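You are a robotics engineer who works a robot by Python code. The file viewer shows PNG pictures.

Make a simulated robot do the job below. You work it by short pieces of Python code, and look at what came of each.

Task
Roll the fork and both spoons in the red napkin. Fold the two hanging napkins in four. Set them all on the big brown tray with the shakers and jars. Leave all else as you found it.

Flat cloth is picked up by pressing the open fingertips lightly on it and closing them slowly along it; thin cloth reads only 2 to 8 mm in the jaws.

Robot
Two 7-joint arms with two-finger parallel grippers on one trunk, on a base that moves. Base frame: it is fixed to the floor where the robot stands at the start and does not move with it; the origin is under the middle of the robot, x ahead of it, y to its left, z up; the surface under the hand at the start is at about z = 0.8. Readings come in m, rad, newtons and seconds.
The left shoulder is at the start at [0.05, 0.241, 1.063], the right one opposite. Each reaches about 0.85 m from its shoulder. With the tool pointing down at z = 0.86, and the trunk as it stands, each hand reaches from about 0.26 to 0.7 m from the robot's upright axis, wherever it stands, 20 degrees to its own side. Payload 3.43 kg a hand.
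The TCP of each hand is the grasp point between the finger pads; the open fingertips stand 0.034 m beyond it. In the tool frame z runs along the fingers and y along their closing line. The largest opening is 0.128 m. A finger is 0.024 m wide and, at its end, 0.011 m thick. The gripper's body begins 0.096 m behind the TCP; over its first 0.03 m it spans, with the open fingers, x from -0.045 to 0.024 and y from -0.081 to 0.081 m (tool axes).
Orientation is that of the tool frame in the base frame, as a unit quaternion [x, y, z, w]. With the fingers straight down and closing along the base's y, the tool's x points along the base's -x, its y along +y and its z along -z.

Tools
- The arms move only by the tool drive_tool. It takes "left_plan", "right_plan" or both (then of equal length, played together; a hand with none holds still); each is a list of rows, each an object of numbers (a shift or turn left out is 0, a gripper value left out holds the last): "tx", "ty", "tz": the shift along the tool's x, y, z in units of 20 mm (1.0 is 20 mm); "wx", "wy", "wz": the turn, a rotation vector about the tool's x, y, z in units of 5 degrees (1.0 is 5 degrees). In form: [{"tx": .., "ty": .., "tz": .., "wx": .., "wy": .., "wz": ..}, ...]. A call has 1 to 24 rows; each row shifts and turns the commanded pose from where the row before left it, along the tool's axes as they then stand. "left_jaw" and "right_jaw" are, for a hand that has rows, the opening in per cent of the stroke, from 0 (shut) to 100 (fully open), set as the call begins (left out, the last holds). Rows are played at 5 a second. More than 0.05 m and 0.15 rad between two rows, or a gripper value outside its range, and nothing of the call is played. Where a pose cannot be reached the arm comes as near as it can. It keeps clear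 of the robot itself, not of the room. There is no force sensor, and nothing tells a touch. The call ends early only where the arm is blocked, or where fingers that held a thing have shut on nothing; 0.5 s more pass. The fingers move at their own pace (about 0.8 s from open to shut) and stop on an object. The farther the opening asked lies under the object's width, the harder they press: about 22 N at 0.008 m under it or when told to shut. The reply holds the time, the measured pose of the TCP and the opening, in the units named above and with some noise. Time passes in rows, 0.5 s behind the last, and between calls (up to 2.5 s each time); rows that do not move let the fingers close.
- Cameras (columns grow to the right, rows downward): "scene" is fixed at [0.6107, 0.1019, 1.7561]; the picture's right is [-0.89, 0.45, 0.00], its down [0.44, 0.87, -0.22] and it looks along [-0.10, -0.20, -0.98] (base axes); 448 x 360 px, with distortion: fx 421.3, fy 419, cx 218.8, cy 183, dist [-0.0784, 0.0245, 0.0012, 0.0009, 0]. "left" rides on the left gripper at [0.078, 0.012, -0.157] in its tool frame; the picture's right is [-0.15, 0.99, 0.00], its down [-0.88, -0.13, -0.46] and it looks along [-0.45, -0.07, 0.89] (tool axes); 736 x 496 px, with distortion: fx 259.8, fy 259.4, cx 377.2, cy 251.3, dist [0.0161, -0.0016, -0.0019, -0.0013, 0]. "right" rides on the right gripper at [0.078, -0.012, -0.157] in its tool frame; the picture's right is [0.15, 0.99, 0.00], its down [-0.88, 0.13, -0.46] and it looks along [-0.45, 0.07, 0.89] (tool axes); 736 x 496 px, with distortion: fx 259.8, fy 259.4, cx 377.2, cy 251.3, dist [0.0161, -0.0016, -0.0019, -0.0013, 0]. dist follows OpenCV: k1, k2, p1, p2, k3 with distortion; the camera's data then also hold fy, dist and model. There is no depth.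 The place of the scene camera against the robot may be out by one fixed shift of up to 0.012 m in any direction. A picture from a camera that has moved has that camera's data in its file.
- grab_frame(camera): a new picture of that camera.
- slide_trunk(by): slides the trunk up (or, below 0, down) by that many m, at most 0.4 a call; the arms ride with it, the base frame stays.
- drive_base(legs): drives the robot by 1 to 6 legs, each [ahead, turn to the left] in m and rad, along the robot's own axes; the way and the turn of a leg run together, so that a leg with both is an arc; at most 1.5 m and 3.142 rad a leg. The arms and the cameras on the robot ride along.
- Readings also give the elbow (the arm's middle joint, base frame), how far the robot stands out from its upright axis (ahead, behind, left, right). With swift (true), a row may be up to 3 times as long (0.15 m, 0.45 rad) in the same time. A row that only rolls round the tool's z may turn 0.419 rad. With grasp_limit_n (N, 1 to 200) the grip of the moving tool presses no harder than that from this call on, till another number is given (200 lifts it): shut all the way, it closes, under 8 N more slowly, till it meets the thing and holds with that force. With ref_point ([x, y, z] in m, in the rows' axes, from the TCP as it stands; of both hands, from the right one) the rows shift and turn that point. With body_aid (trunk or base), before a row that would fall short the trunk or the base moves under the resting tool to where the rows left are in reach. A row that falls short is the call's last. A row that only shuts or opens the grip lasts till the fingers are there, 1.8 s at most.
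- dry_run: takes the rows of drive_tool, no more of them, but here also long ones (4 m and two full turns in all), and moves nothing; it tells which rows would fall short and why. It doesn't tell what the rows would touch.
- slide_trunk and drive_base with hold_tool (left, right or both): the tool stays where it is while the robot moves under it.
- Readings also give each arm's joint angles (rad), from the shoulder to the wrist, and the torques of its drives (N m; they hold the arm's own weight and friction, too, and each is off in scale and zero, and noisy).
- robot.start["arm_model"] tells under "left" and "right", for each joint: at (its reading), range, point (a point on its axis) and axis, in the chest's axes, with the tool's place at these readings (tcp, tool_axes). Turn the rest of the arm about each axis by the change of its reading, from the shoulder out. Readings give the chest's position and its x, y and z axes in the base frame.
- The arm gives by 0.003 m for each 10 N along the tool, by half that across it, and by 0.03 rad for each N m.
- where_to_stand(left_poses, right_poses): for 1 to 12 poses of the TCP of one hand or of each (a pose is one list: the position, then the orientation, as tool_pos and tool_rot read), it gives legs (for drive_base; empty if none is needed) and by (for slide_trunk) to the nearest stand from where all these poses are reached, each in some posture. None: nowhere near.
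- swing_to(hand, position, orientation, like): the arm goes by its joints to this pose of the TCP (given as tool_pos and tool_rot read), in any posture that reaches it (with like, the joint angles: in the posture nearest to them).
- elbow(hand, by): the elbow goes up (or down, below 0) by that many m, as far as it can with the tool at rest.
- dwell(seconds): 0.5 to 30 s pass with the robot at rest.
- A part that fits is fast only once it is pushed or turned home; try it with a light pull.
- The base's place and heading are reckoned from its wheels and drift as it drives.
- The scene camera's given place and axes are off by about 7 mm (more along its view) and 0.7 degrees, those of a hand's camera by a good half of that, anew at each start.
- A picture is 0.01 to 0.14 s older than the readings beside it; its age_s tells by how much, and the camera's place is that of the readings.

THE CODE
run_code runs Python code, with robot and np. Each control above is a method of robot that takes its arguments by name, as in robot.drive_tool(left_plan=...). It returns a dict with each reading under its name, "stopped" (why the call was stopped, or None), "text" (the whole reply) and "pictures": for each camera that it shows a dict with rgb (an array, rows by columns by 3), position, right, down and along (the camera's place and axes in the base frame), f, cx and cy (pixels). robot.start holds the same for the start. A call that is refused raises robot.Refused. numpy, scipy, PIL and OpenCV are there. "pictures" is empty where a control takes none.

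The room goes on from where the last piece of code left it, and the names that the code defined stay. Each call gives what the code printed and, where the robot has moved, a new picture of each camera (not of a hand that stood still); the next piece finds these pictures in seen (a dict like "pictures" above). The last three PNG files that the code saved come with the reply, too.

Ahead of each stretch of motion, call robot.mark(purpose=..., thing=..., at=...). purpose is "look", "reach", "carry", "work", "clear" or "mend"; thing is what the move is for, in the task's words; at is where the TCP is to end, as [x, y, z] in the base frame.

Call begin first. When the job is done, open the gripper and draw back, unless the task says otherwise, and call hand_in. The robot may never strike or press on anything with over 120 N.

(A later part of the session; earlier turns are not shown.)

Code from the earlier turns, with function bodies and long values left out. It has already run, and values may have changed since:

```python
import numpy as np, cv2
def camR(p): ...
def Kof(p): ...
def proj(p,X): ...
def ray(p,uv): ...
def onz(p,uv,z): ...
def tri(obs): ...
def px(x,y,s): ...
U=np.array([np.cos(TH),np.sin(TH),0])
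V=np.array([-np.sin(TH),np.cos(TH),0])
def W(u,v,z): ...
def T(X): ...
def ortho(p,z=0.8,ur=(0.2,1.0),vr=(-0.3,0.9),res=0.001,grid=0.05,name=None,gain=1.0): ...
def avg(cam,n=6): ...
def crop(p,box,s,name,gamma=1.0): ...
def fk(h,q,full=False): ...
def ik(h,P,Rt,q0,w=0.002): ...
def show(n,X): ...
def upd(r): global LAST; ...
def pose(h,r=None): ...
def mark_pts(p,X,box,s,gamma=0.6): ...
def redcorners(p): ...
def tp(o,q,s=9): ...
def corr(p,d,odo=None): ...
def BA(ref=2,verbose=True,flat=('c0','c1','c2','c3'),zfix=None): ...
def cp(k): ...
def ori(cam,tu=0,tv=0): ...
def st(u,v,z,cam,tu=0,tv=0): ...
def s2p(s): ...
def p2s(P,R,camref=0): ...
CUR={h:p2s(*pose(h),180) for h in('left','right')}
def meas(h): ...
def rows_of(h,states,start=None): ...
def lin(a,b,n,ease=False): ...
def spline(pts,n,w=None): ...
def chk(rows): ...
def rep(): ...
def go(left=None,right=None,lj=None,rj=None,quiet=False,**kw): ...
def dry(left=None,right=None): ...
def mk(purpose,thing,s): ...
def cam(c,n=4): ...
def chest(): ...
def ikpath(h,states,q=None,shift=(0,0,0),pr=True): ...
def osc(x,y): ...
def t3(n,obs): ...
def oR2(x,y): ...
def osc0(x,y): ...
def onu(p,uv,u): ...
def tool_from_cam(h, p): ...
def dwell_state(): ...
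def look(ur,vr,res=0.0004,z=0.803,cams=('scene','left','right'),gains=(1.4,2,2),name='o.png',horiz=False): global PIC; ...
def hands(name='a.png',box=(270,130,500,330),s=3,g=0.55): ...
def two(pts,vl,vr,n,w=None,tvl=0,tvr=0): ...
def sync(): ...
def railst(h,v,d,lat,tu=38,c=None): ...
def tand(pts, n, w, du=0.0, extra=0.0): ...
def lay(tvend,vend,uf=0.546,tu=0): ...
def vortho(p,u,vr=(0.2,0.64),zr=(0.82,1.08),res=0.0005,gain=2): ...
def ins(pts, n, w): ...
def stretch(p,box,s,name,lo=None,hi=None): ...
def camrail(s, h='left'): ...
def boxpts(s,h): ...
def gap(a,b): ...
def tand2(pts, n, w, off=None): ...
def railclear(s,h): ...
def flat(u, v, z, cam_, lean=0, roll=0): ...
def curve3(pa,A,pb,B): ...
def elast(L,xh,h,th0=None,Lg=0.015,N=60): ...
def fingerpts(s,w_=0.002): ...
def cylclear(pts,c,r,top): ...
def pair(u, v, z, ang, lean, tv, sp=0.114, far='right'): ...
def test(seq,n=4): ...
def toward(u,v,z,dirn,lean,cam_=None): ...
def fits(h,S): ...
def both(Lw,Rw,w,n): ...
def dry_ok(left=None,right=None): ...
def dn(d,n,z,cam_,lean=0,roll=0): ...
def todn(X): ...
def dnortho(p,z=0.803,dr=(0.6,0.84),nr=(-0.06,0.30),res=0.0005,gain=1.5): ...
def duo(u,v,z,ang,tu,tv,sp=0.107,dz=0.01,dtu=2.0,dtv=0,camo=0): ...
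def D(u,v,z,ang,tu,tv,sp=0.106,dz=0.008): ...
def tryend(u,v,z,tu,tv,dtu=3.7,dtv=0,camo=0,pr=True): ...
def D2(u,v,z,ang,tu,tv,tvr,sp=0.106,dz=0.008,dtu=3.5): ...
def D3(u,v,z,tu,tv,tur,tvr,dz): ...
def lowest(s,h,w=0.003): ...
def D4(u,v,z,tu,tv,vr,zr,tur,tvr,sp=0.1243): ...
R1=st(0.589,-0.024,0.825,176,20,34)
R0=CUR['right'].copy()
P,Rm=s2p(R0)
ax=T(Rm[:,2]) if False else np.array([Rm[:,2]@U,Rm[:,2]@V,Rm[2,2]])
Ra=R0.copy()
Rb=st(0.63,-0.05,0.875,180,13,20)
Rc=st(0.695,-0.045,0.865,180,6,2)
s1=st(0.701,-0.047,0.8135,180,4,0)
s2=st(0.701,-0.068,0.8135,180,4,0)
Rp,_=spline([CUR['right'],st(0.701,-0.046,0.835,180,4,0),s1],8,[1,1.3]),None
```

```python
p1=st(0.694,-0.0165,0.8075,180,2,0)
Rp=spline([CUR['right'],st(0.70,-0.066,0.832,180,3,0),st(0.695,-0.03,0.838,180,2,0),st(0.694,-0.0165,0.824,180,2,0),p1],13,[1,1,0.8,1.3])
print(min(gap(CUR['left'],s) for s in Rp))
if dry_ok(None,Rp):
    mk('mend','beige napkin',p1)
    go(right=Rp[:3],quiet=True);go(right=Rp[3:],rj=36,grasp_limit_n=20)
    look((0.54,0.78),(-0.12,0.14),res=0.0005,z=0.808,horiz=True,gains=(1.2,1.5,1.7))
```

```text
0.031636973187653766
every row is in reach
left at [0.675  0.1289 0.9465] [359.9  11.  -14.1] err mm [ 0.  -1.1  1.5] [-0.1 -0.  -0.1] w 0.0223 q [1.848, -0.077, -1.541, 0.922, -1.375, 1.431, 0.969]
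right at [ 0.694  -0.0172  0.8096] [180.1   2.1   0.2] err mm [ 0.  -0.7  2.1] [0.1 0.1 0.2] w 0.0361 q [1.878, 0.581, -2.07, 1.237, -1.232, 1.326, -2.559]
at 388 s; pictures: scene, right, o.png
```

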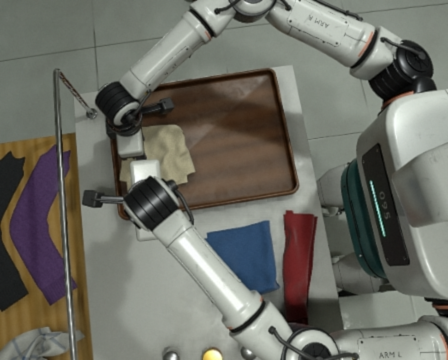

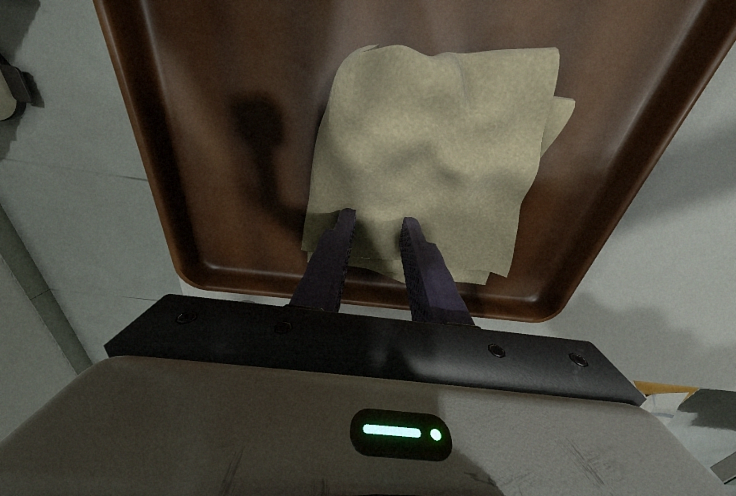

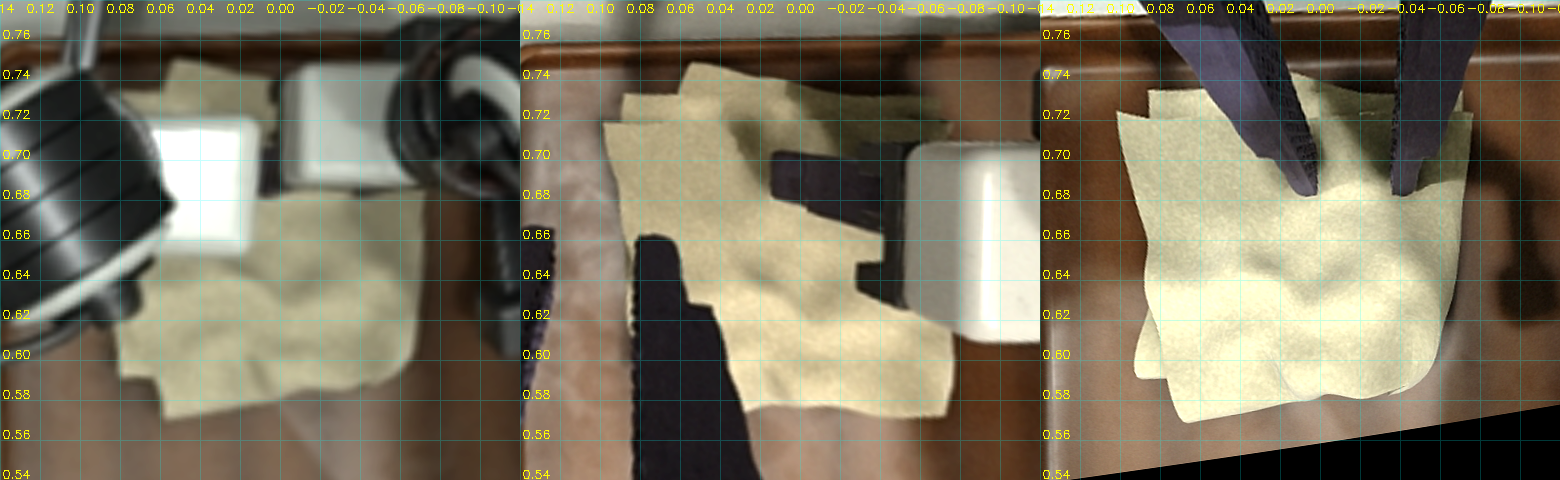

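```python
s=p1.copy()
for w in(25,14):
    s=s.copy();s[1]-=0.0055
    go(right=[s],rj=w,grasp_limit_n=20,quiet=(w!=14))
look((0.54,0.78),(-0.12,0.14),res=0.0005,z=0.808,horiz=True,gains=(1.2,1.5,1.7))
crop(PIC['right'],(280,150,560,330),4,'b.png',0.7)
```

```text
left at [0.675  0.129  0.9465] [359.9  11.  -14.1] err mm [-0.  -1.   1.5] [-0.1 -0.  -0.1] w 0.0223 q [1.848, -0.077, -1.541, 0.922, -1.375, 1.431, 0.969]
right at [ 0.6942 -0.0269  0.81  ] [180.2   2.   -0. ] err mm [0.2 0.6 2.5] [ 0.2 -0.  -0. ] w 0.0142 q [1.878, 0.597, -2.07, 1.232, -1.236, 1.333, -2.58]
at 390 s; pictures: scene, right, o.png, b.png
```

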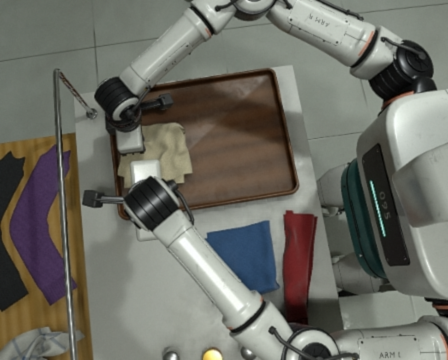

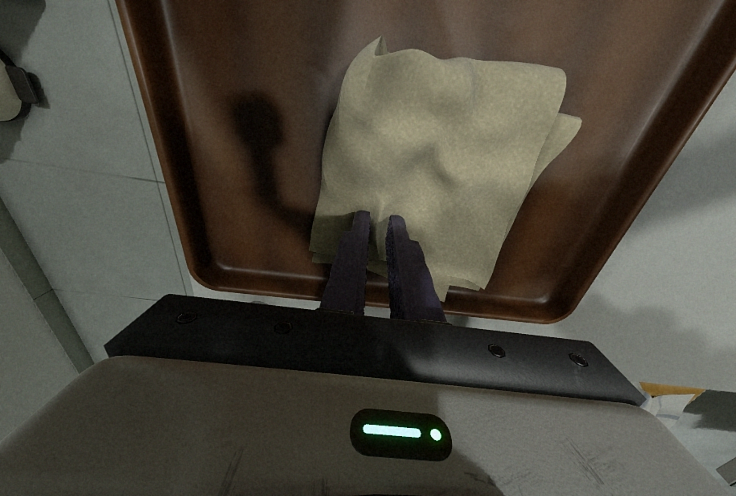

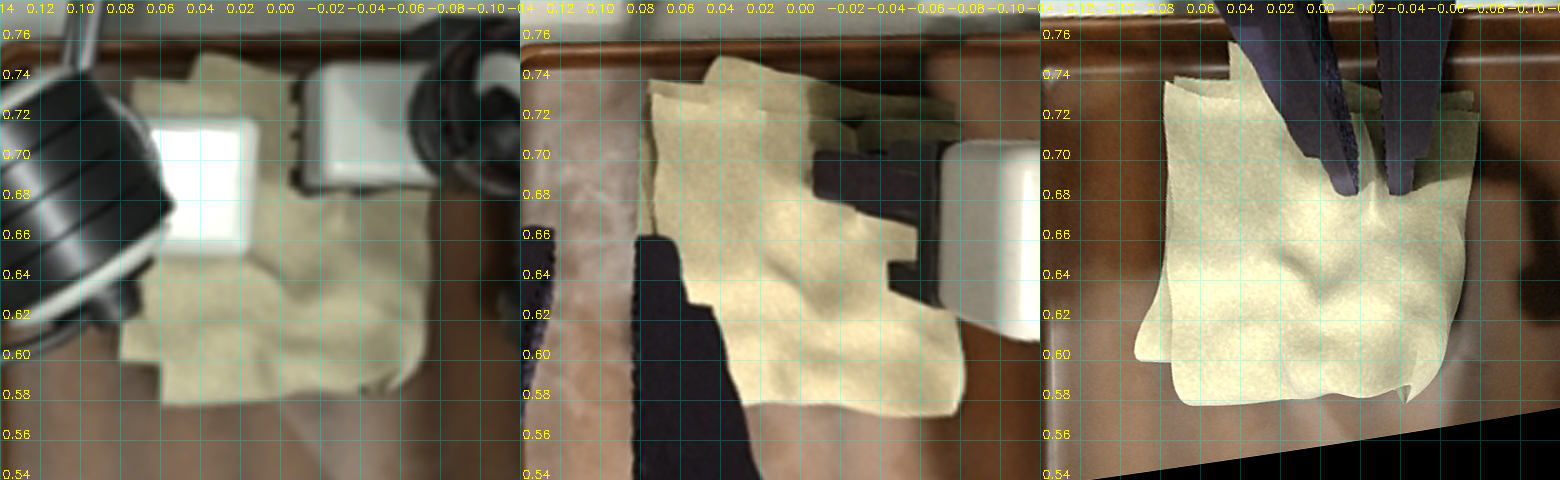

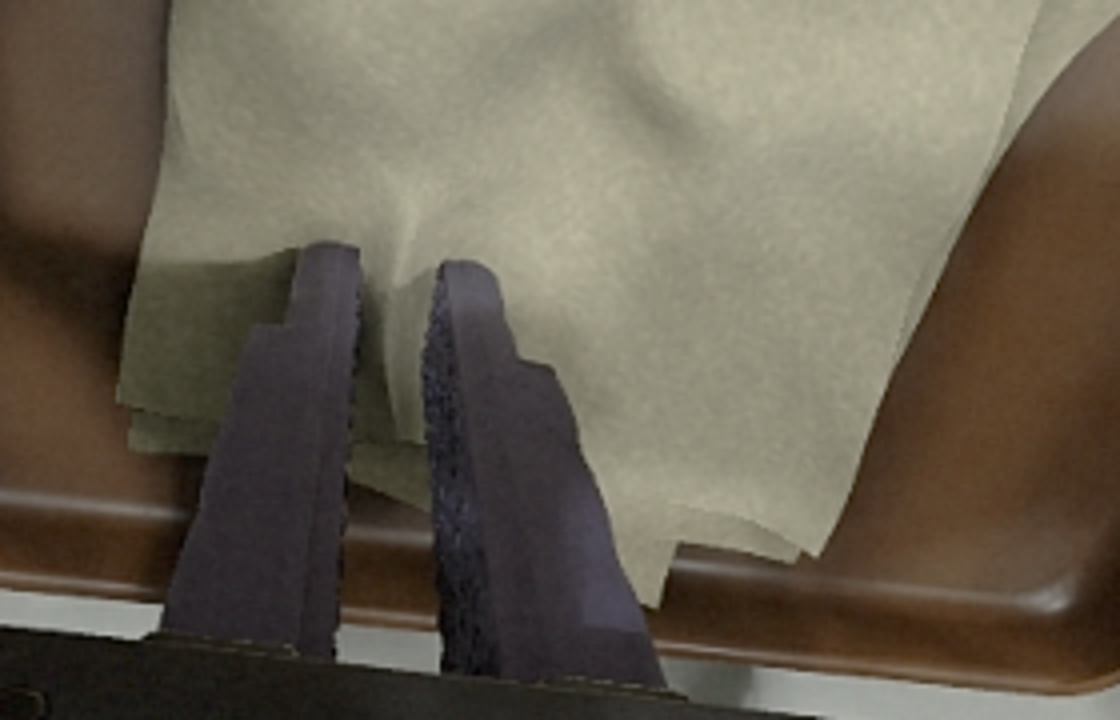

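```python
s=CUR['right'].copy();s[1]-=0.0045
go(right=[s],rj=23,quiet=True)
s2=s.copy();s2[2]=0.835
mk('clear','beige napkin',s2)
Lw=[st(0.66,0.16,0.948,360,10,-11),st(0.61,0.29,0.94,360,8,-3),st(0.575,0.35,0.915,360,6,0)]
Rw=[s2,st(0.62,0.02,0.90,180,8,3),st(0.50,0.16,0.925,180,12,5)]
Lp,Rp=both(Lw,Rw,[0.8,1.5,1.5],18)
print(min(gap(a,b) for a,b in zip(Lp,Rp)))
if dry_ok(Lp,Rp):
    go(left=Lp[:4],right=Rp[:4],quiet=True)
    mk('reach','blue napkin',st(0.555,0.35,0.806,360))
    go(left=Lp[4:],right=Rp[4:],lj=45,rj=45)
    look((0.38,0.62),(0.16,0.42),res=0.0005,z=0.805,horiz=True,gains=(1.8,2.5,2.5))
    crop(PIC['scene'],(100,110,220,215),8,'c.png',1.0)
```

```text
0.040092141888650935
every row is in reach
left at [0.5756 0.3491 0.9165] [360.    5.9   0. ] err mm [ 0.6 -0.9  1.5] [ 0.  -0.1  0. ] w 0.0454 q [1.902, 0.534, -1.611, 1.709, -1.365, 1.616, 1.148]
right at [0.5003 0.1595 0.9263] [179.9  12.    4.9] err mm [ 0.3 -0.5  1.3] [-0.1  0.  -0.1] w 0.0452 q [2.29, 0.539, -1.894, 2.084, -1.197, 1.25, -1.688]
at 395 s; pictures: scene, right, left, o.png, c.png
```

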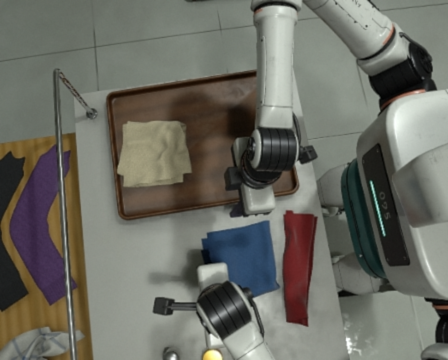

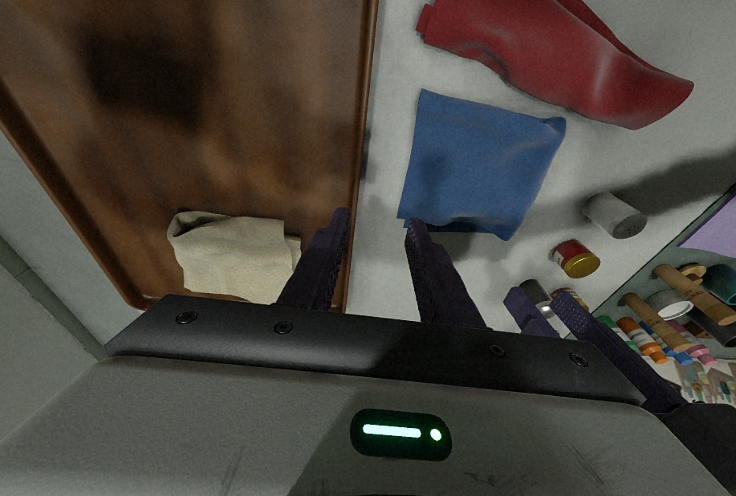

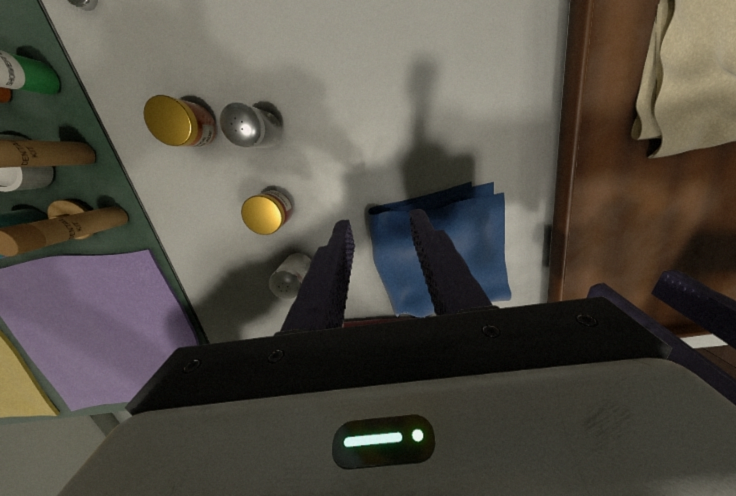

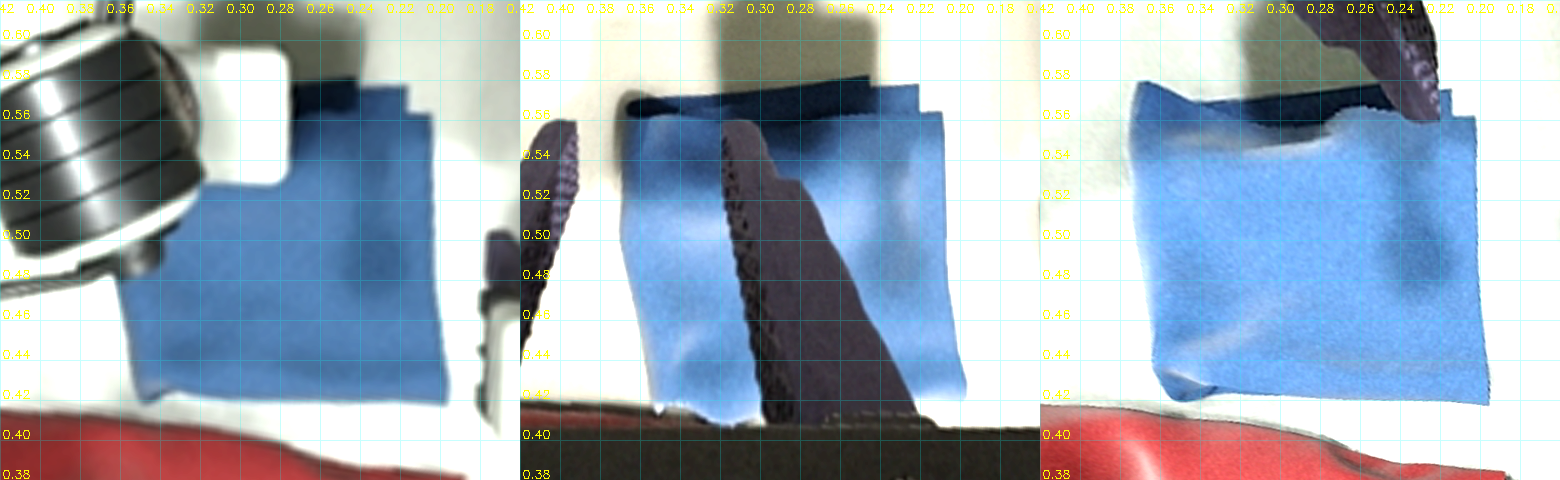

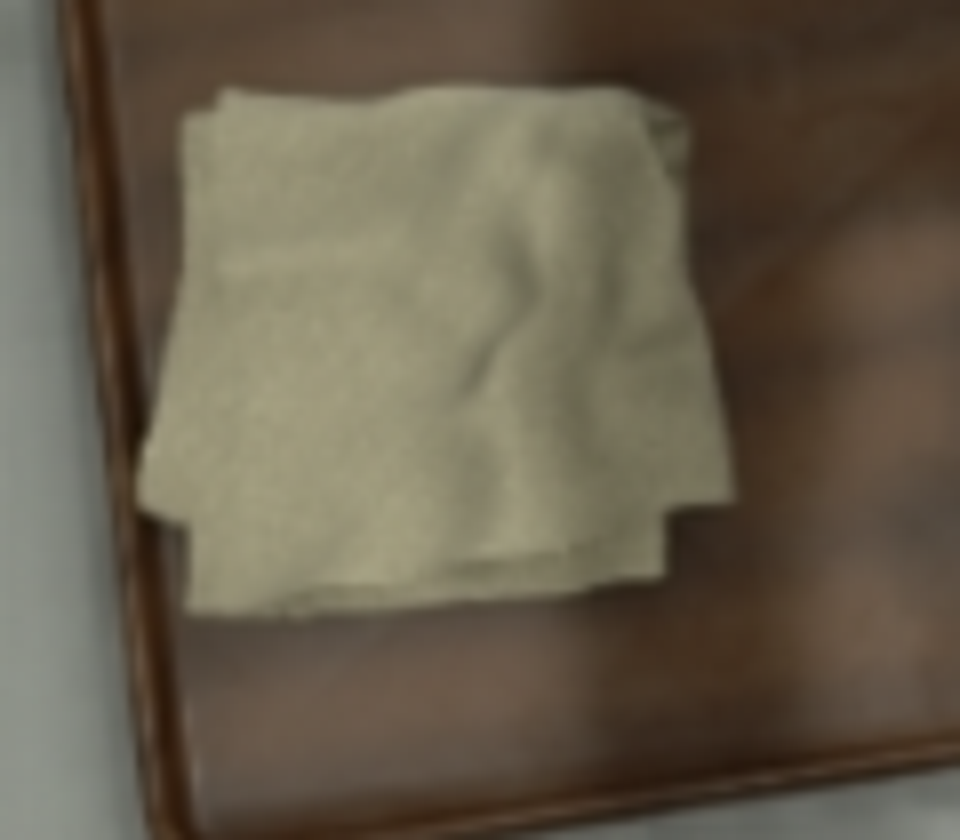

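```python
Lq=st(0.5465,0.3555,0.8017,364,0,-3);Rq=st(0.439,0.3425,0.8036,184,5.5,-2.6)
Lw=[st(0.56,0.356,0.885,362,2,-1.5),st(0.548,0.356,0.84,364,0,-3),Lq]
Rw=[st(0.452,0.285,0.89,182,8,2),st(0.44,0.3415,0.845,184,5.5,-2.6),Rq]
Lp,Rp=both(Lw,Rw,[1.3,1.1,1.4],16)
print(np.round([gap(a,b) for a,b in zip(Lp,Rp)],3))
print(dry_ok(Lp,Rp))
```

```text
[0.017 0.024 0.03  0.034 0.035 0.037 0.036 0.034 0.032 0.029 0.028 0.028 0.028 0.028 0.027 0.027]
every row is in reach
True
at 395 s; pictures: scene
```

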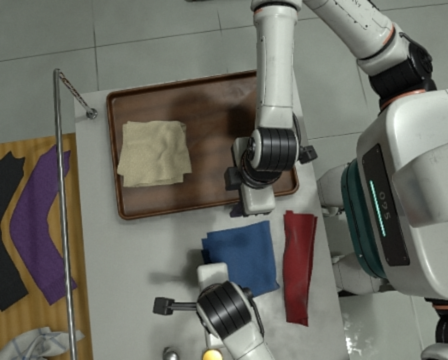

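```python
Rq=st(0.438,0.3425,0.8030,184,3,-2.8)
Lw=[st(0.56,0.356,0.885,362,2,-1.5),st(0.547,0.3555,0.828,364,0,-3)]
Rw=[st(0.452,0.285,0.89,182,7,2),st(0.438,0.3425,0.838,184,3,-2.8)]
Lp,Rp=both(Lw,Rw,[1.2,1.3],11)
print(min(gap(a,b) for a,b in zip(Lp,Rp)))
if dry_ok(Lp+[Lq],Rp+[Rq]):
    go(left=Lp,right=Rp,lj=36,rj=36)
    look((0.38,0.62),(0.24,0.42),res=0.0004,z=0.808,horiz=True,gains=(1.8,2.2,2.5))
    hands('h.png',box=(270,110,500,330),s=3,g=0.55)
```

```text
0.016265536210424612
every row is in reach
left at [0.5468 0.3541 0.829 ] [364.2   0.2  -3.1] err mm [-0.2 -1.4  1. ] [ 0.2  0.2 -0.1] w 0.0362 q [1.74, 0.613, -1.67, 1.81, -1.417, 1.485, 1.232]
right at [0.4376 0.3419 0.8391] [184.2   2.7  -2.6] err mm [-0.4 -0.6  1.1] [ 0.2 -0.3  0.2] w 0.0362 q [2.084, -0.192, -1.866, 1.599, -1.089, 1.255, -1.559]
at 398 s; pictures: scene, right, left, o.png, h.png
```

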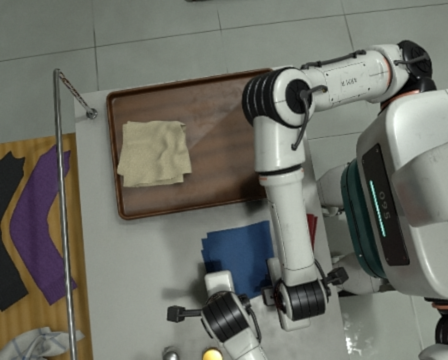

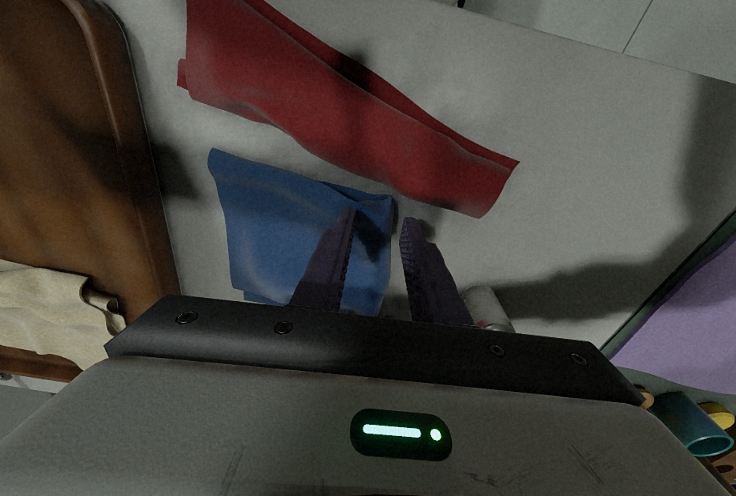

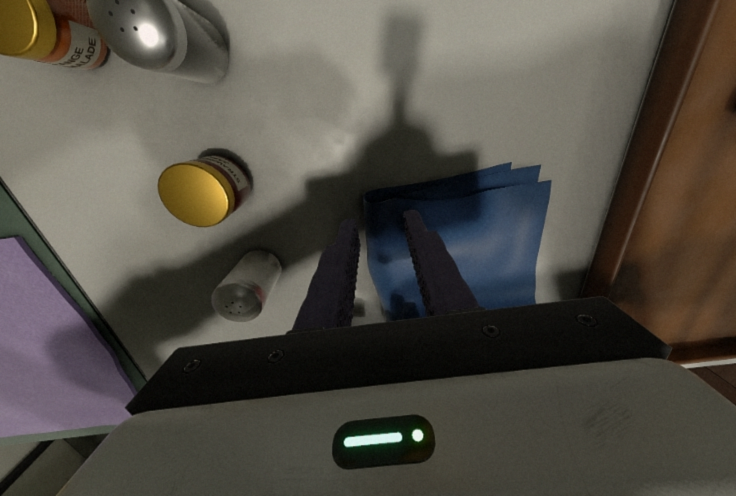

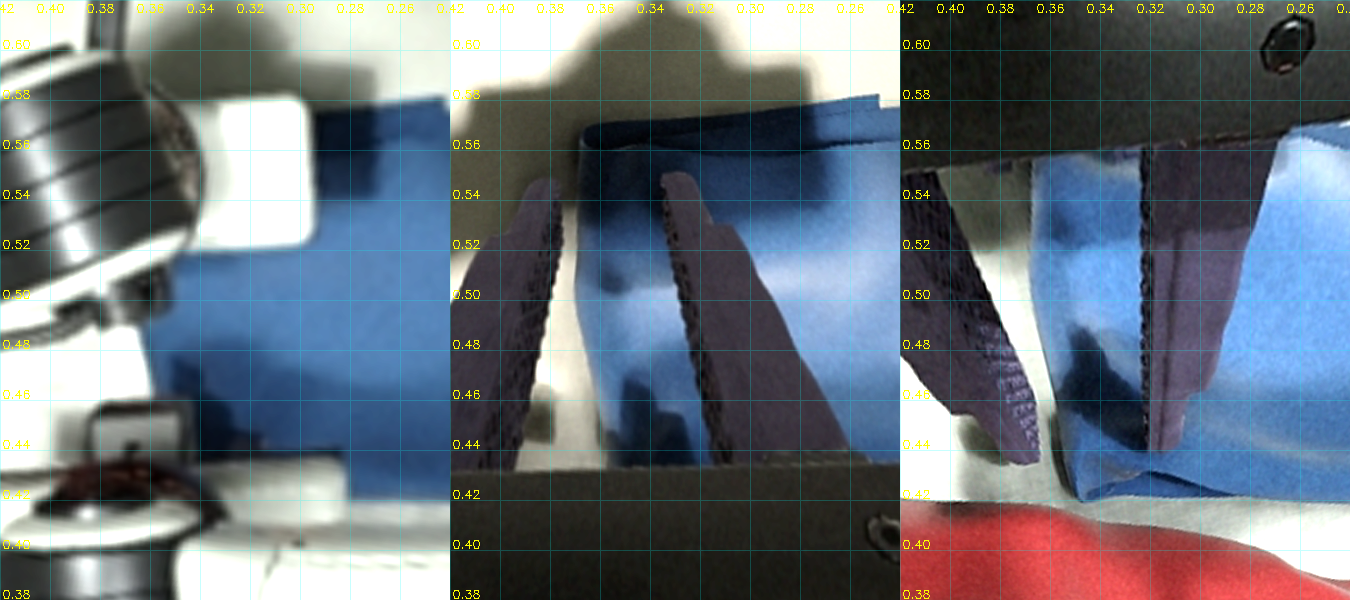

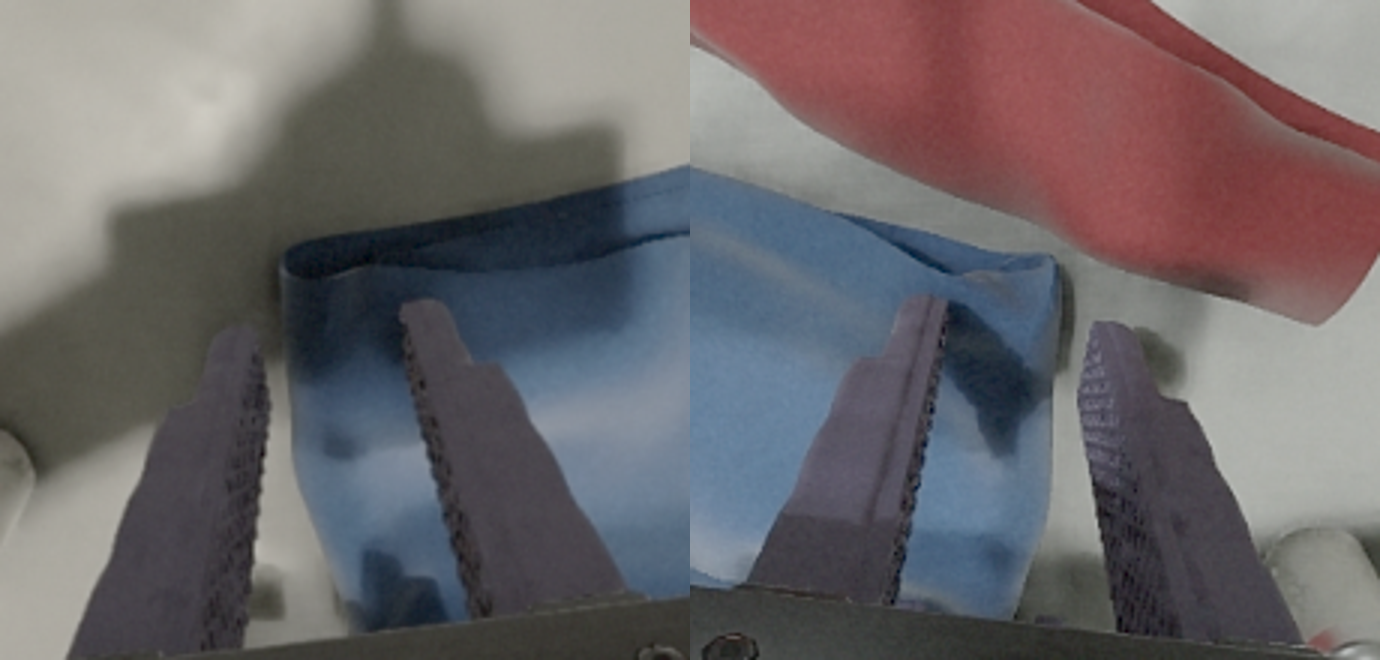

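```python
Lq=st(0.548,0.3565,0.8017,362,0,-3);Rq=st(0.441,0.3445,0.8030,186,3,-2.8)
go(left=lin(CUR['left'],Lq,5),right=lin(CUR['right'],Rq,5))
hands('a.png',box=(270,110,500,330),s=3,g=0.55)
go(left=[Lq,Lq],right=[Rq,Rq],lj=0,rj=0,grasp_limit_n=7.8)
hands('h.png',box=(270,110,500,330),s=3,g=0.55)
look((0.38,0.62),(0.18,0.42),res=0.0005,z=0.805,horiz=True,gains=(1.8,2.2,2.5))
```

```text
left at [0.5482 0.3555 0.8036] [362.   -0.   -2.9] err mm [ 0.2 -1.   1.9] [ 0.  -0.   0.1] w 0.0362 q [1.707, 0.611, -1.71, 1.808, -1.456, 1.438, 1.19]
right at [0.441  0.3439 0.8041] [185.8   2.7  -2.9] err mm [ 0.  -0.6  1.1] [-0.2 -0.3 -0.1] w 0.0362 q [2.021, -0.225, -1.922, 1.585, -1.143, 1.208, -1.569]
left at [0.5476 0.3559 0.8038] [362.   -0.   -3.1] err mm [-0.4 -0.6  2.1] [ 0.  -0.  -0.1] w 0.0134 q [1.705, 0.614, -1.709, 1.812, -1.456, 1.436, 1.19]
right at [0.4404 0.3448 0.8065] [186.1   3.   -2.9] err mm [-0.6  0.3  3.5] [ 0.1 -0.  -0.1] w 0.0097 q [2.025, -0.225, -1.916, 1.585, -1.141, 1.211, -1.573]
at 402 s; pictures: scene, right, left, a.png, h.png, o.png
```

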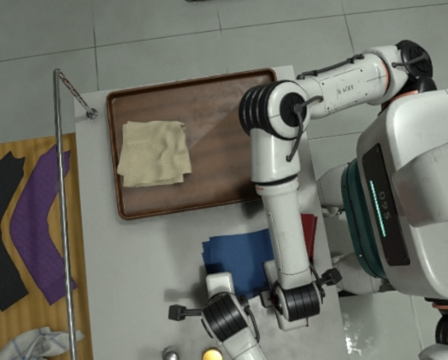

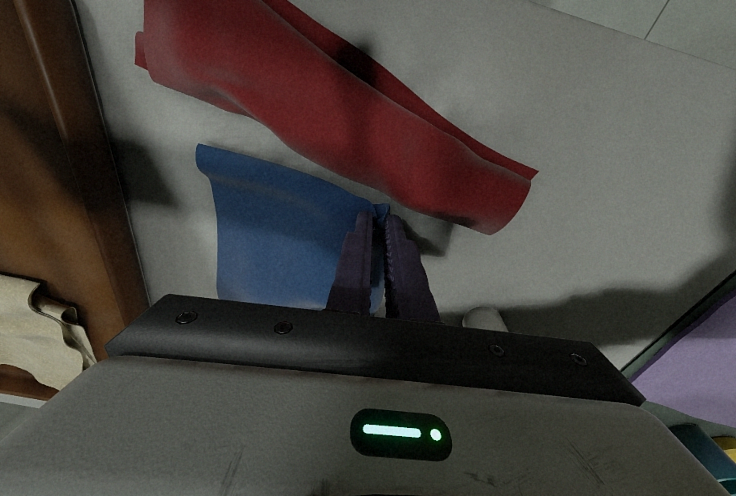

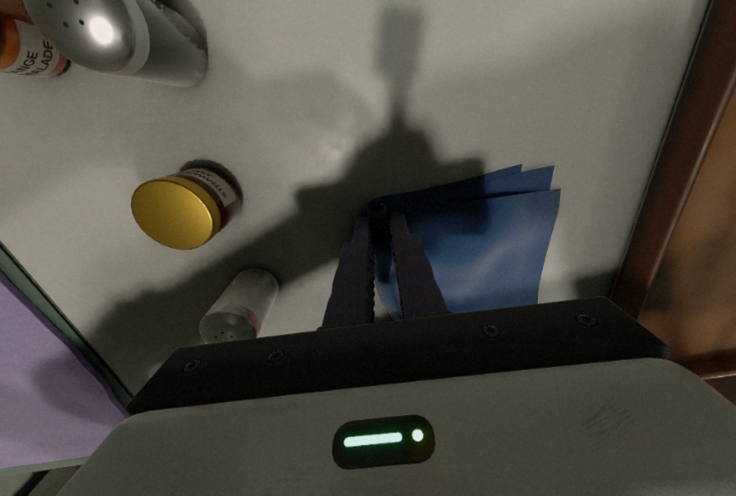

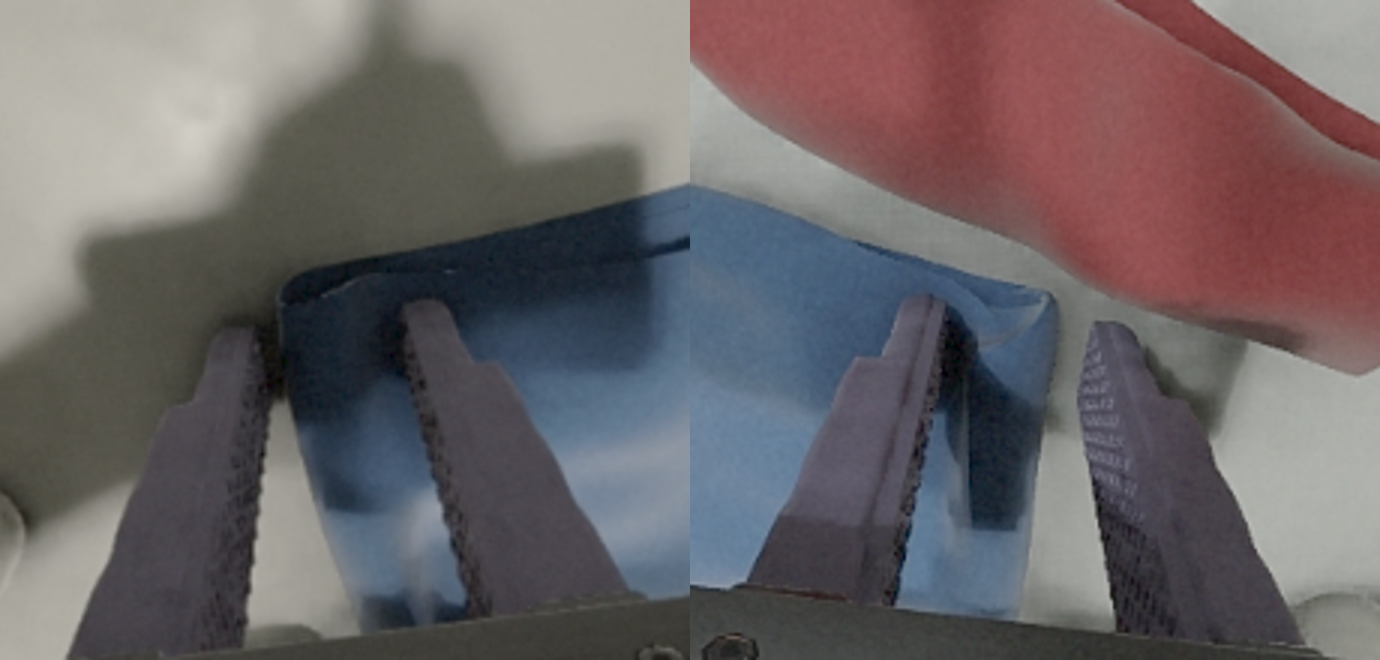

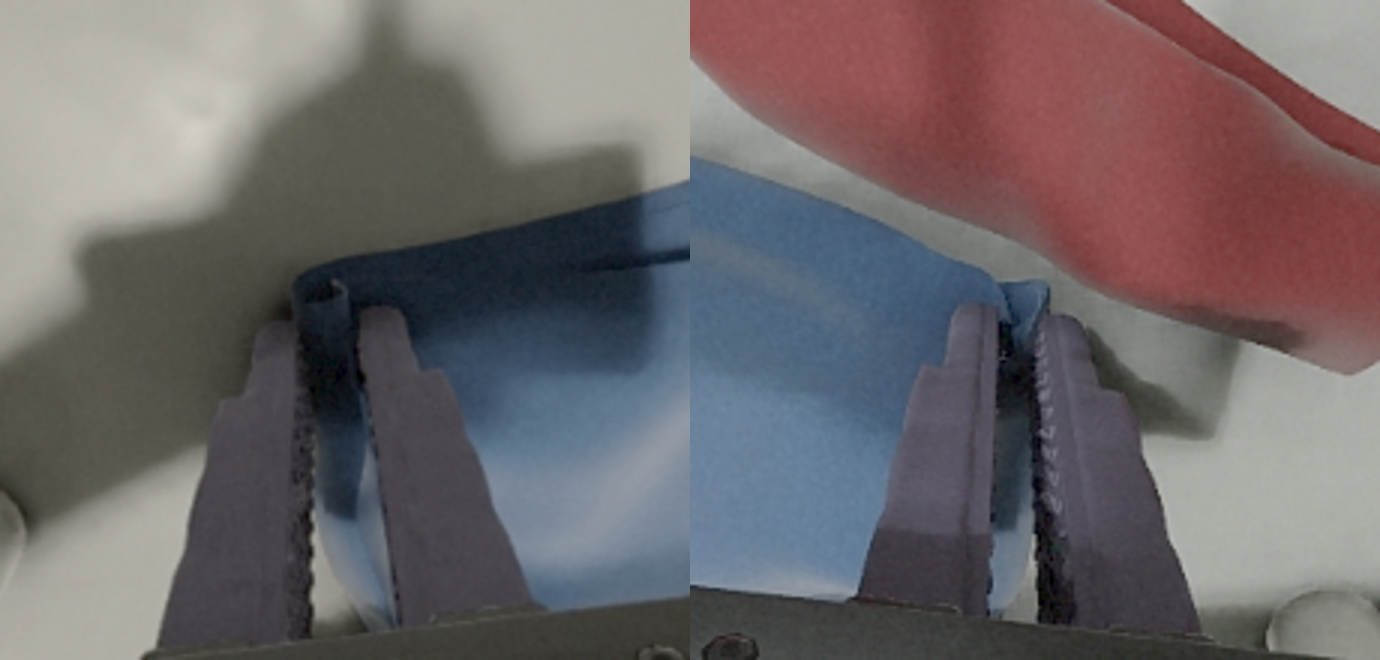

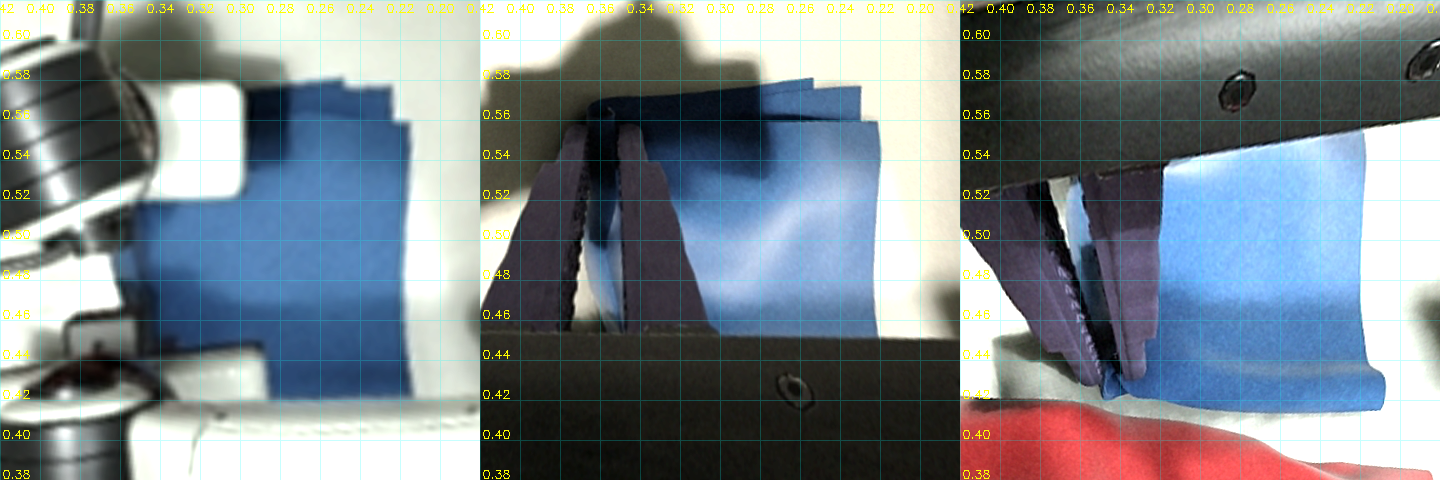

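```python
go(left=[Lq,Lq],right=[Rq,Rq],lj=0,rj=0,grasp_limit_n=200)
hands('h.png',box=(320,160,450,280),s=6,g=0.42)
look((0.38,0.62),(0.18,0.42),res=0.0005,z=0.805,horiz=True,gains=(1.8,2.2,2.5))
```

```text
left at [0.5483 0.3556 0.8044] [361.9   0.3  -3.2] err mm [ 0.3 -0.9  2.7] [-0.1  0.3 -0.2] w 0.0095 q [1.705, 0.616, -1.707, 1.813, -1.459, 1.435, 1.189]
right at [0.4406 0.3443 0.8069] [186.1   3.   -2.8] err mm [-0.4 -0.2  3.9] [ 0.1 -0.   0. ] w 0.0062 q [2.026, -0.223, -1.916, 1.588, -1.143, 1.21, -1.571]
at 403 s; pictures: scene, right, left, h.png, o.png
```

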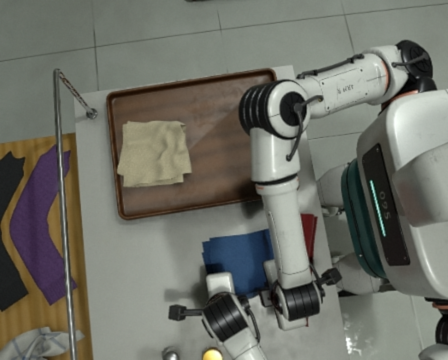

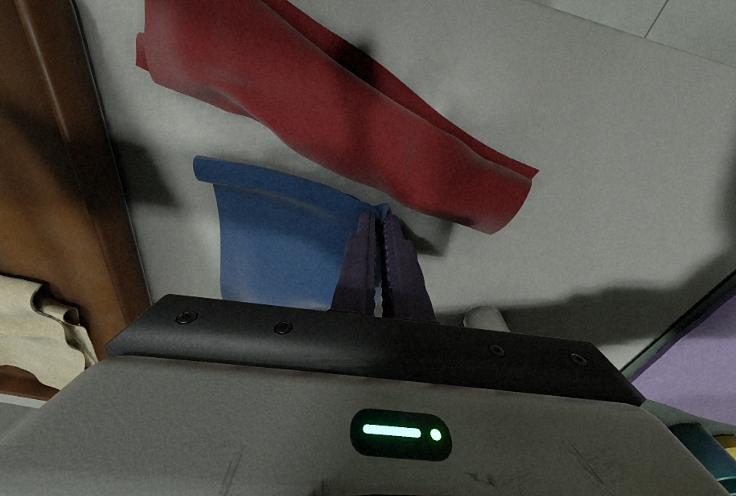

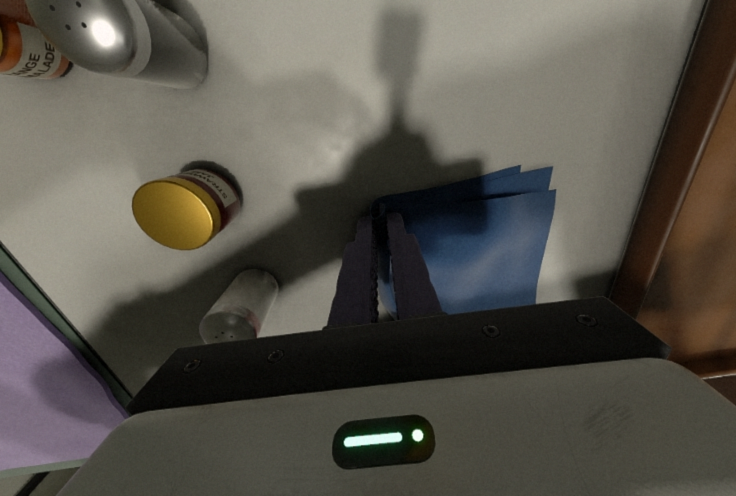

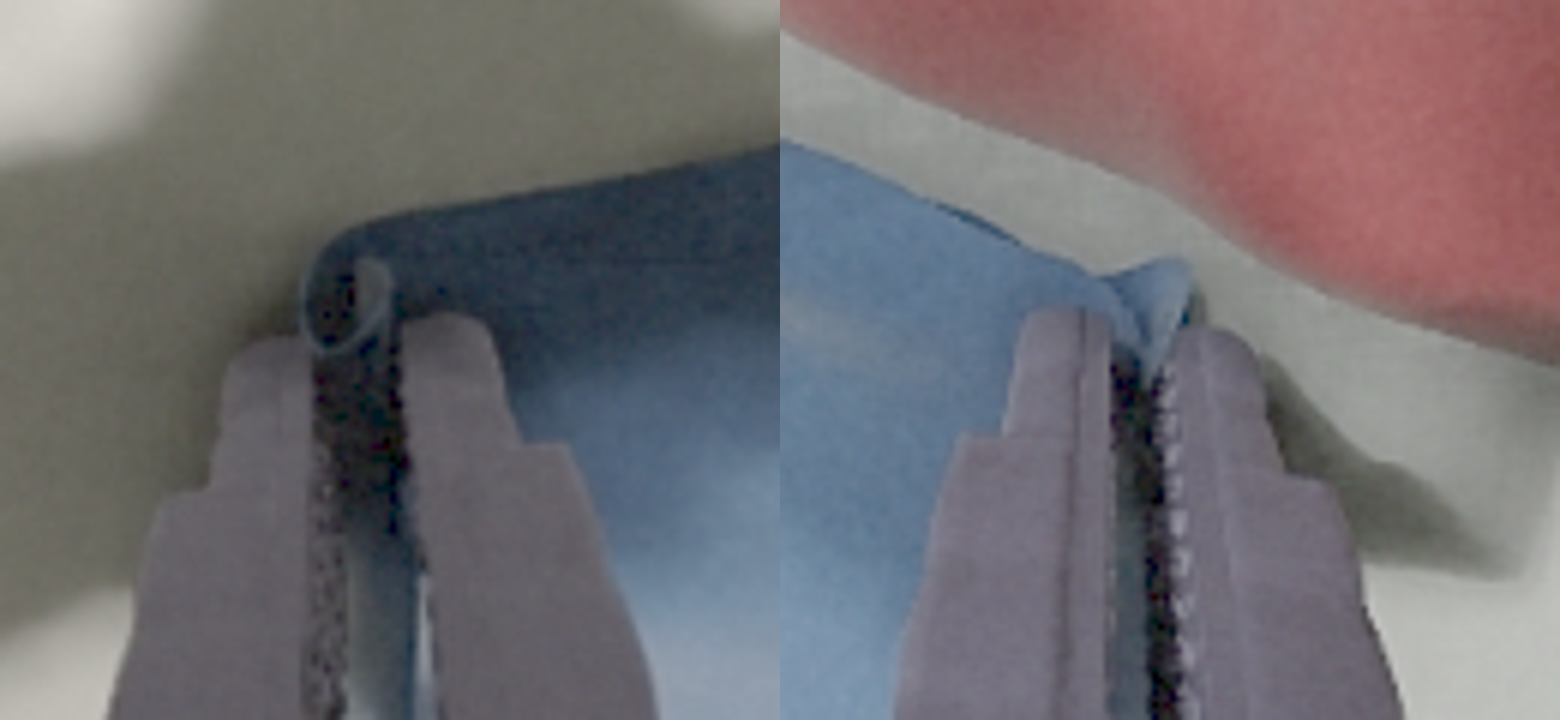

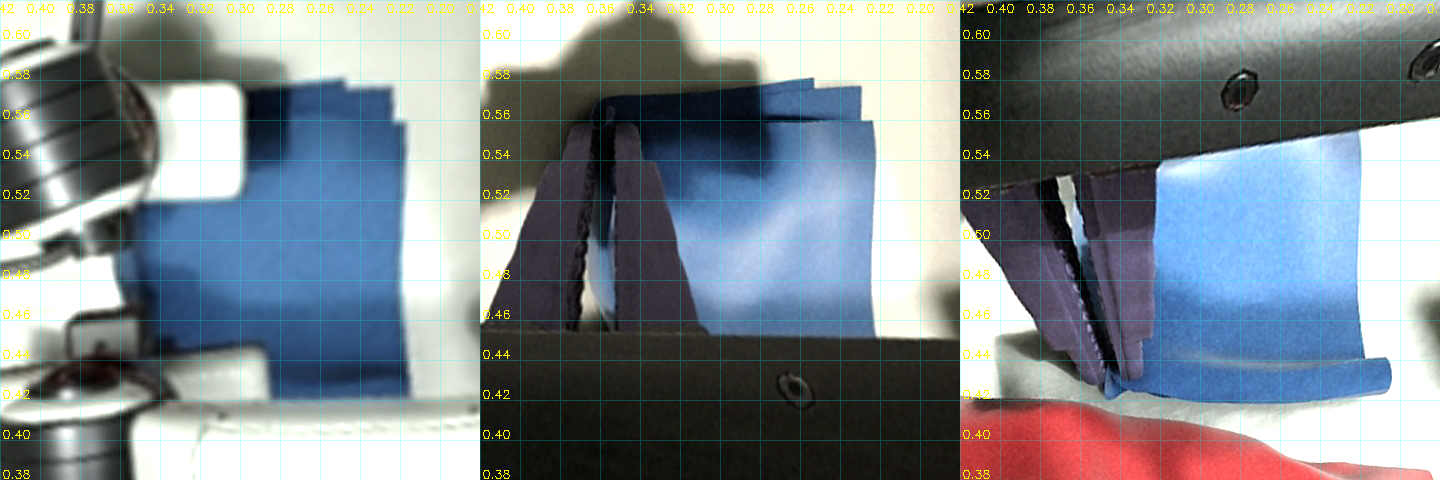

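```python
L1=st(0.548,0.3545,0.835,362,0,-3);R1=st(0.4405,0.3425,0.837,186,3,-2.8)
mk('carry','blue napkin',st(0.54,-0.03,0.835,360))
go(left=lin(Lq,L1,7),right=lin(Rq,R1,7))
hands('h.png',box=(300,150,480,290),s=4,g=0.42)
look((0.38,0.62),(0.18,0.42),res=0.0005,z=0.805,horiz=True,gains=(1.8,2.2,2.5))
```

```text
left at [0.5483 0.3542 0.836 ] [361.9   0.2  -3.2] err mm [ 0.3 -0.3  1. ] [-0.1  0.2 -0.2] w 0.0088 q [1.756, 0.613, -1.667, 1.803, -1.403, 1.492, 1.187]
right at [0.4398 0.3423 0.838 ] [186.1   3.   -2.8] err mm [-0.7 -0.2  1. ] [ 0.1 -0.   0. ] w 0.003 q [2.086, -0.199, -1.873, 1.59, -1.086, 1.255, -1.595]
at 405 s; pictures: scene, right, left, h.png, o.png
```

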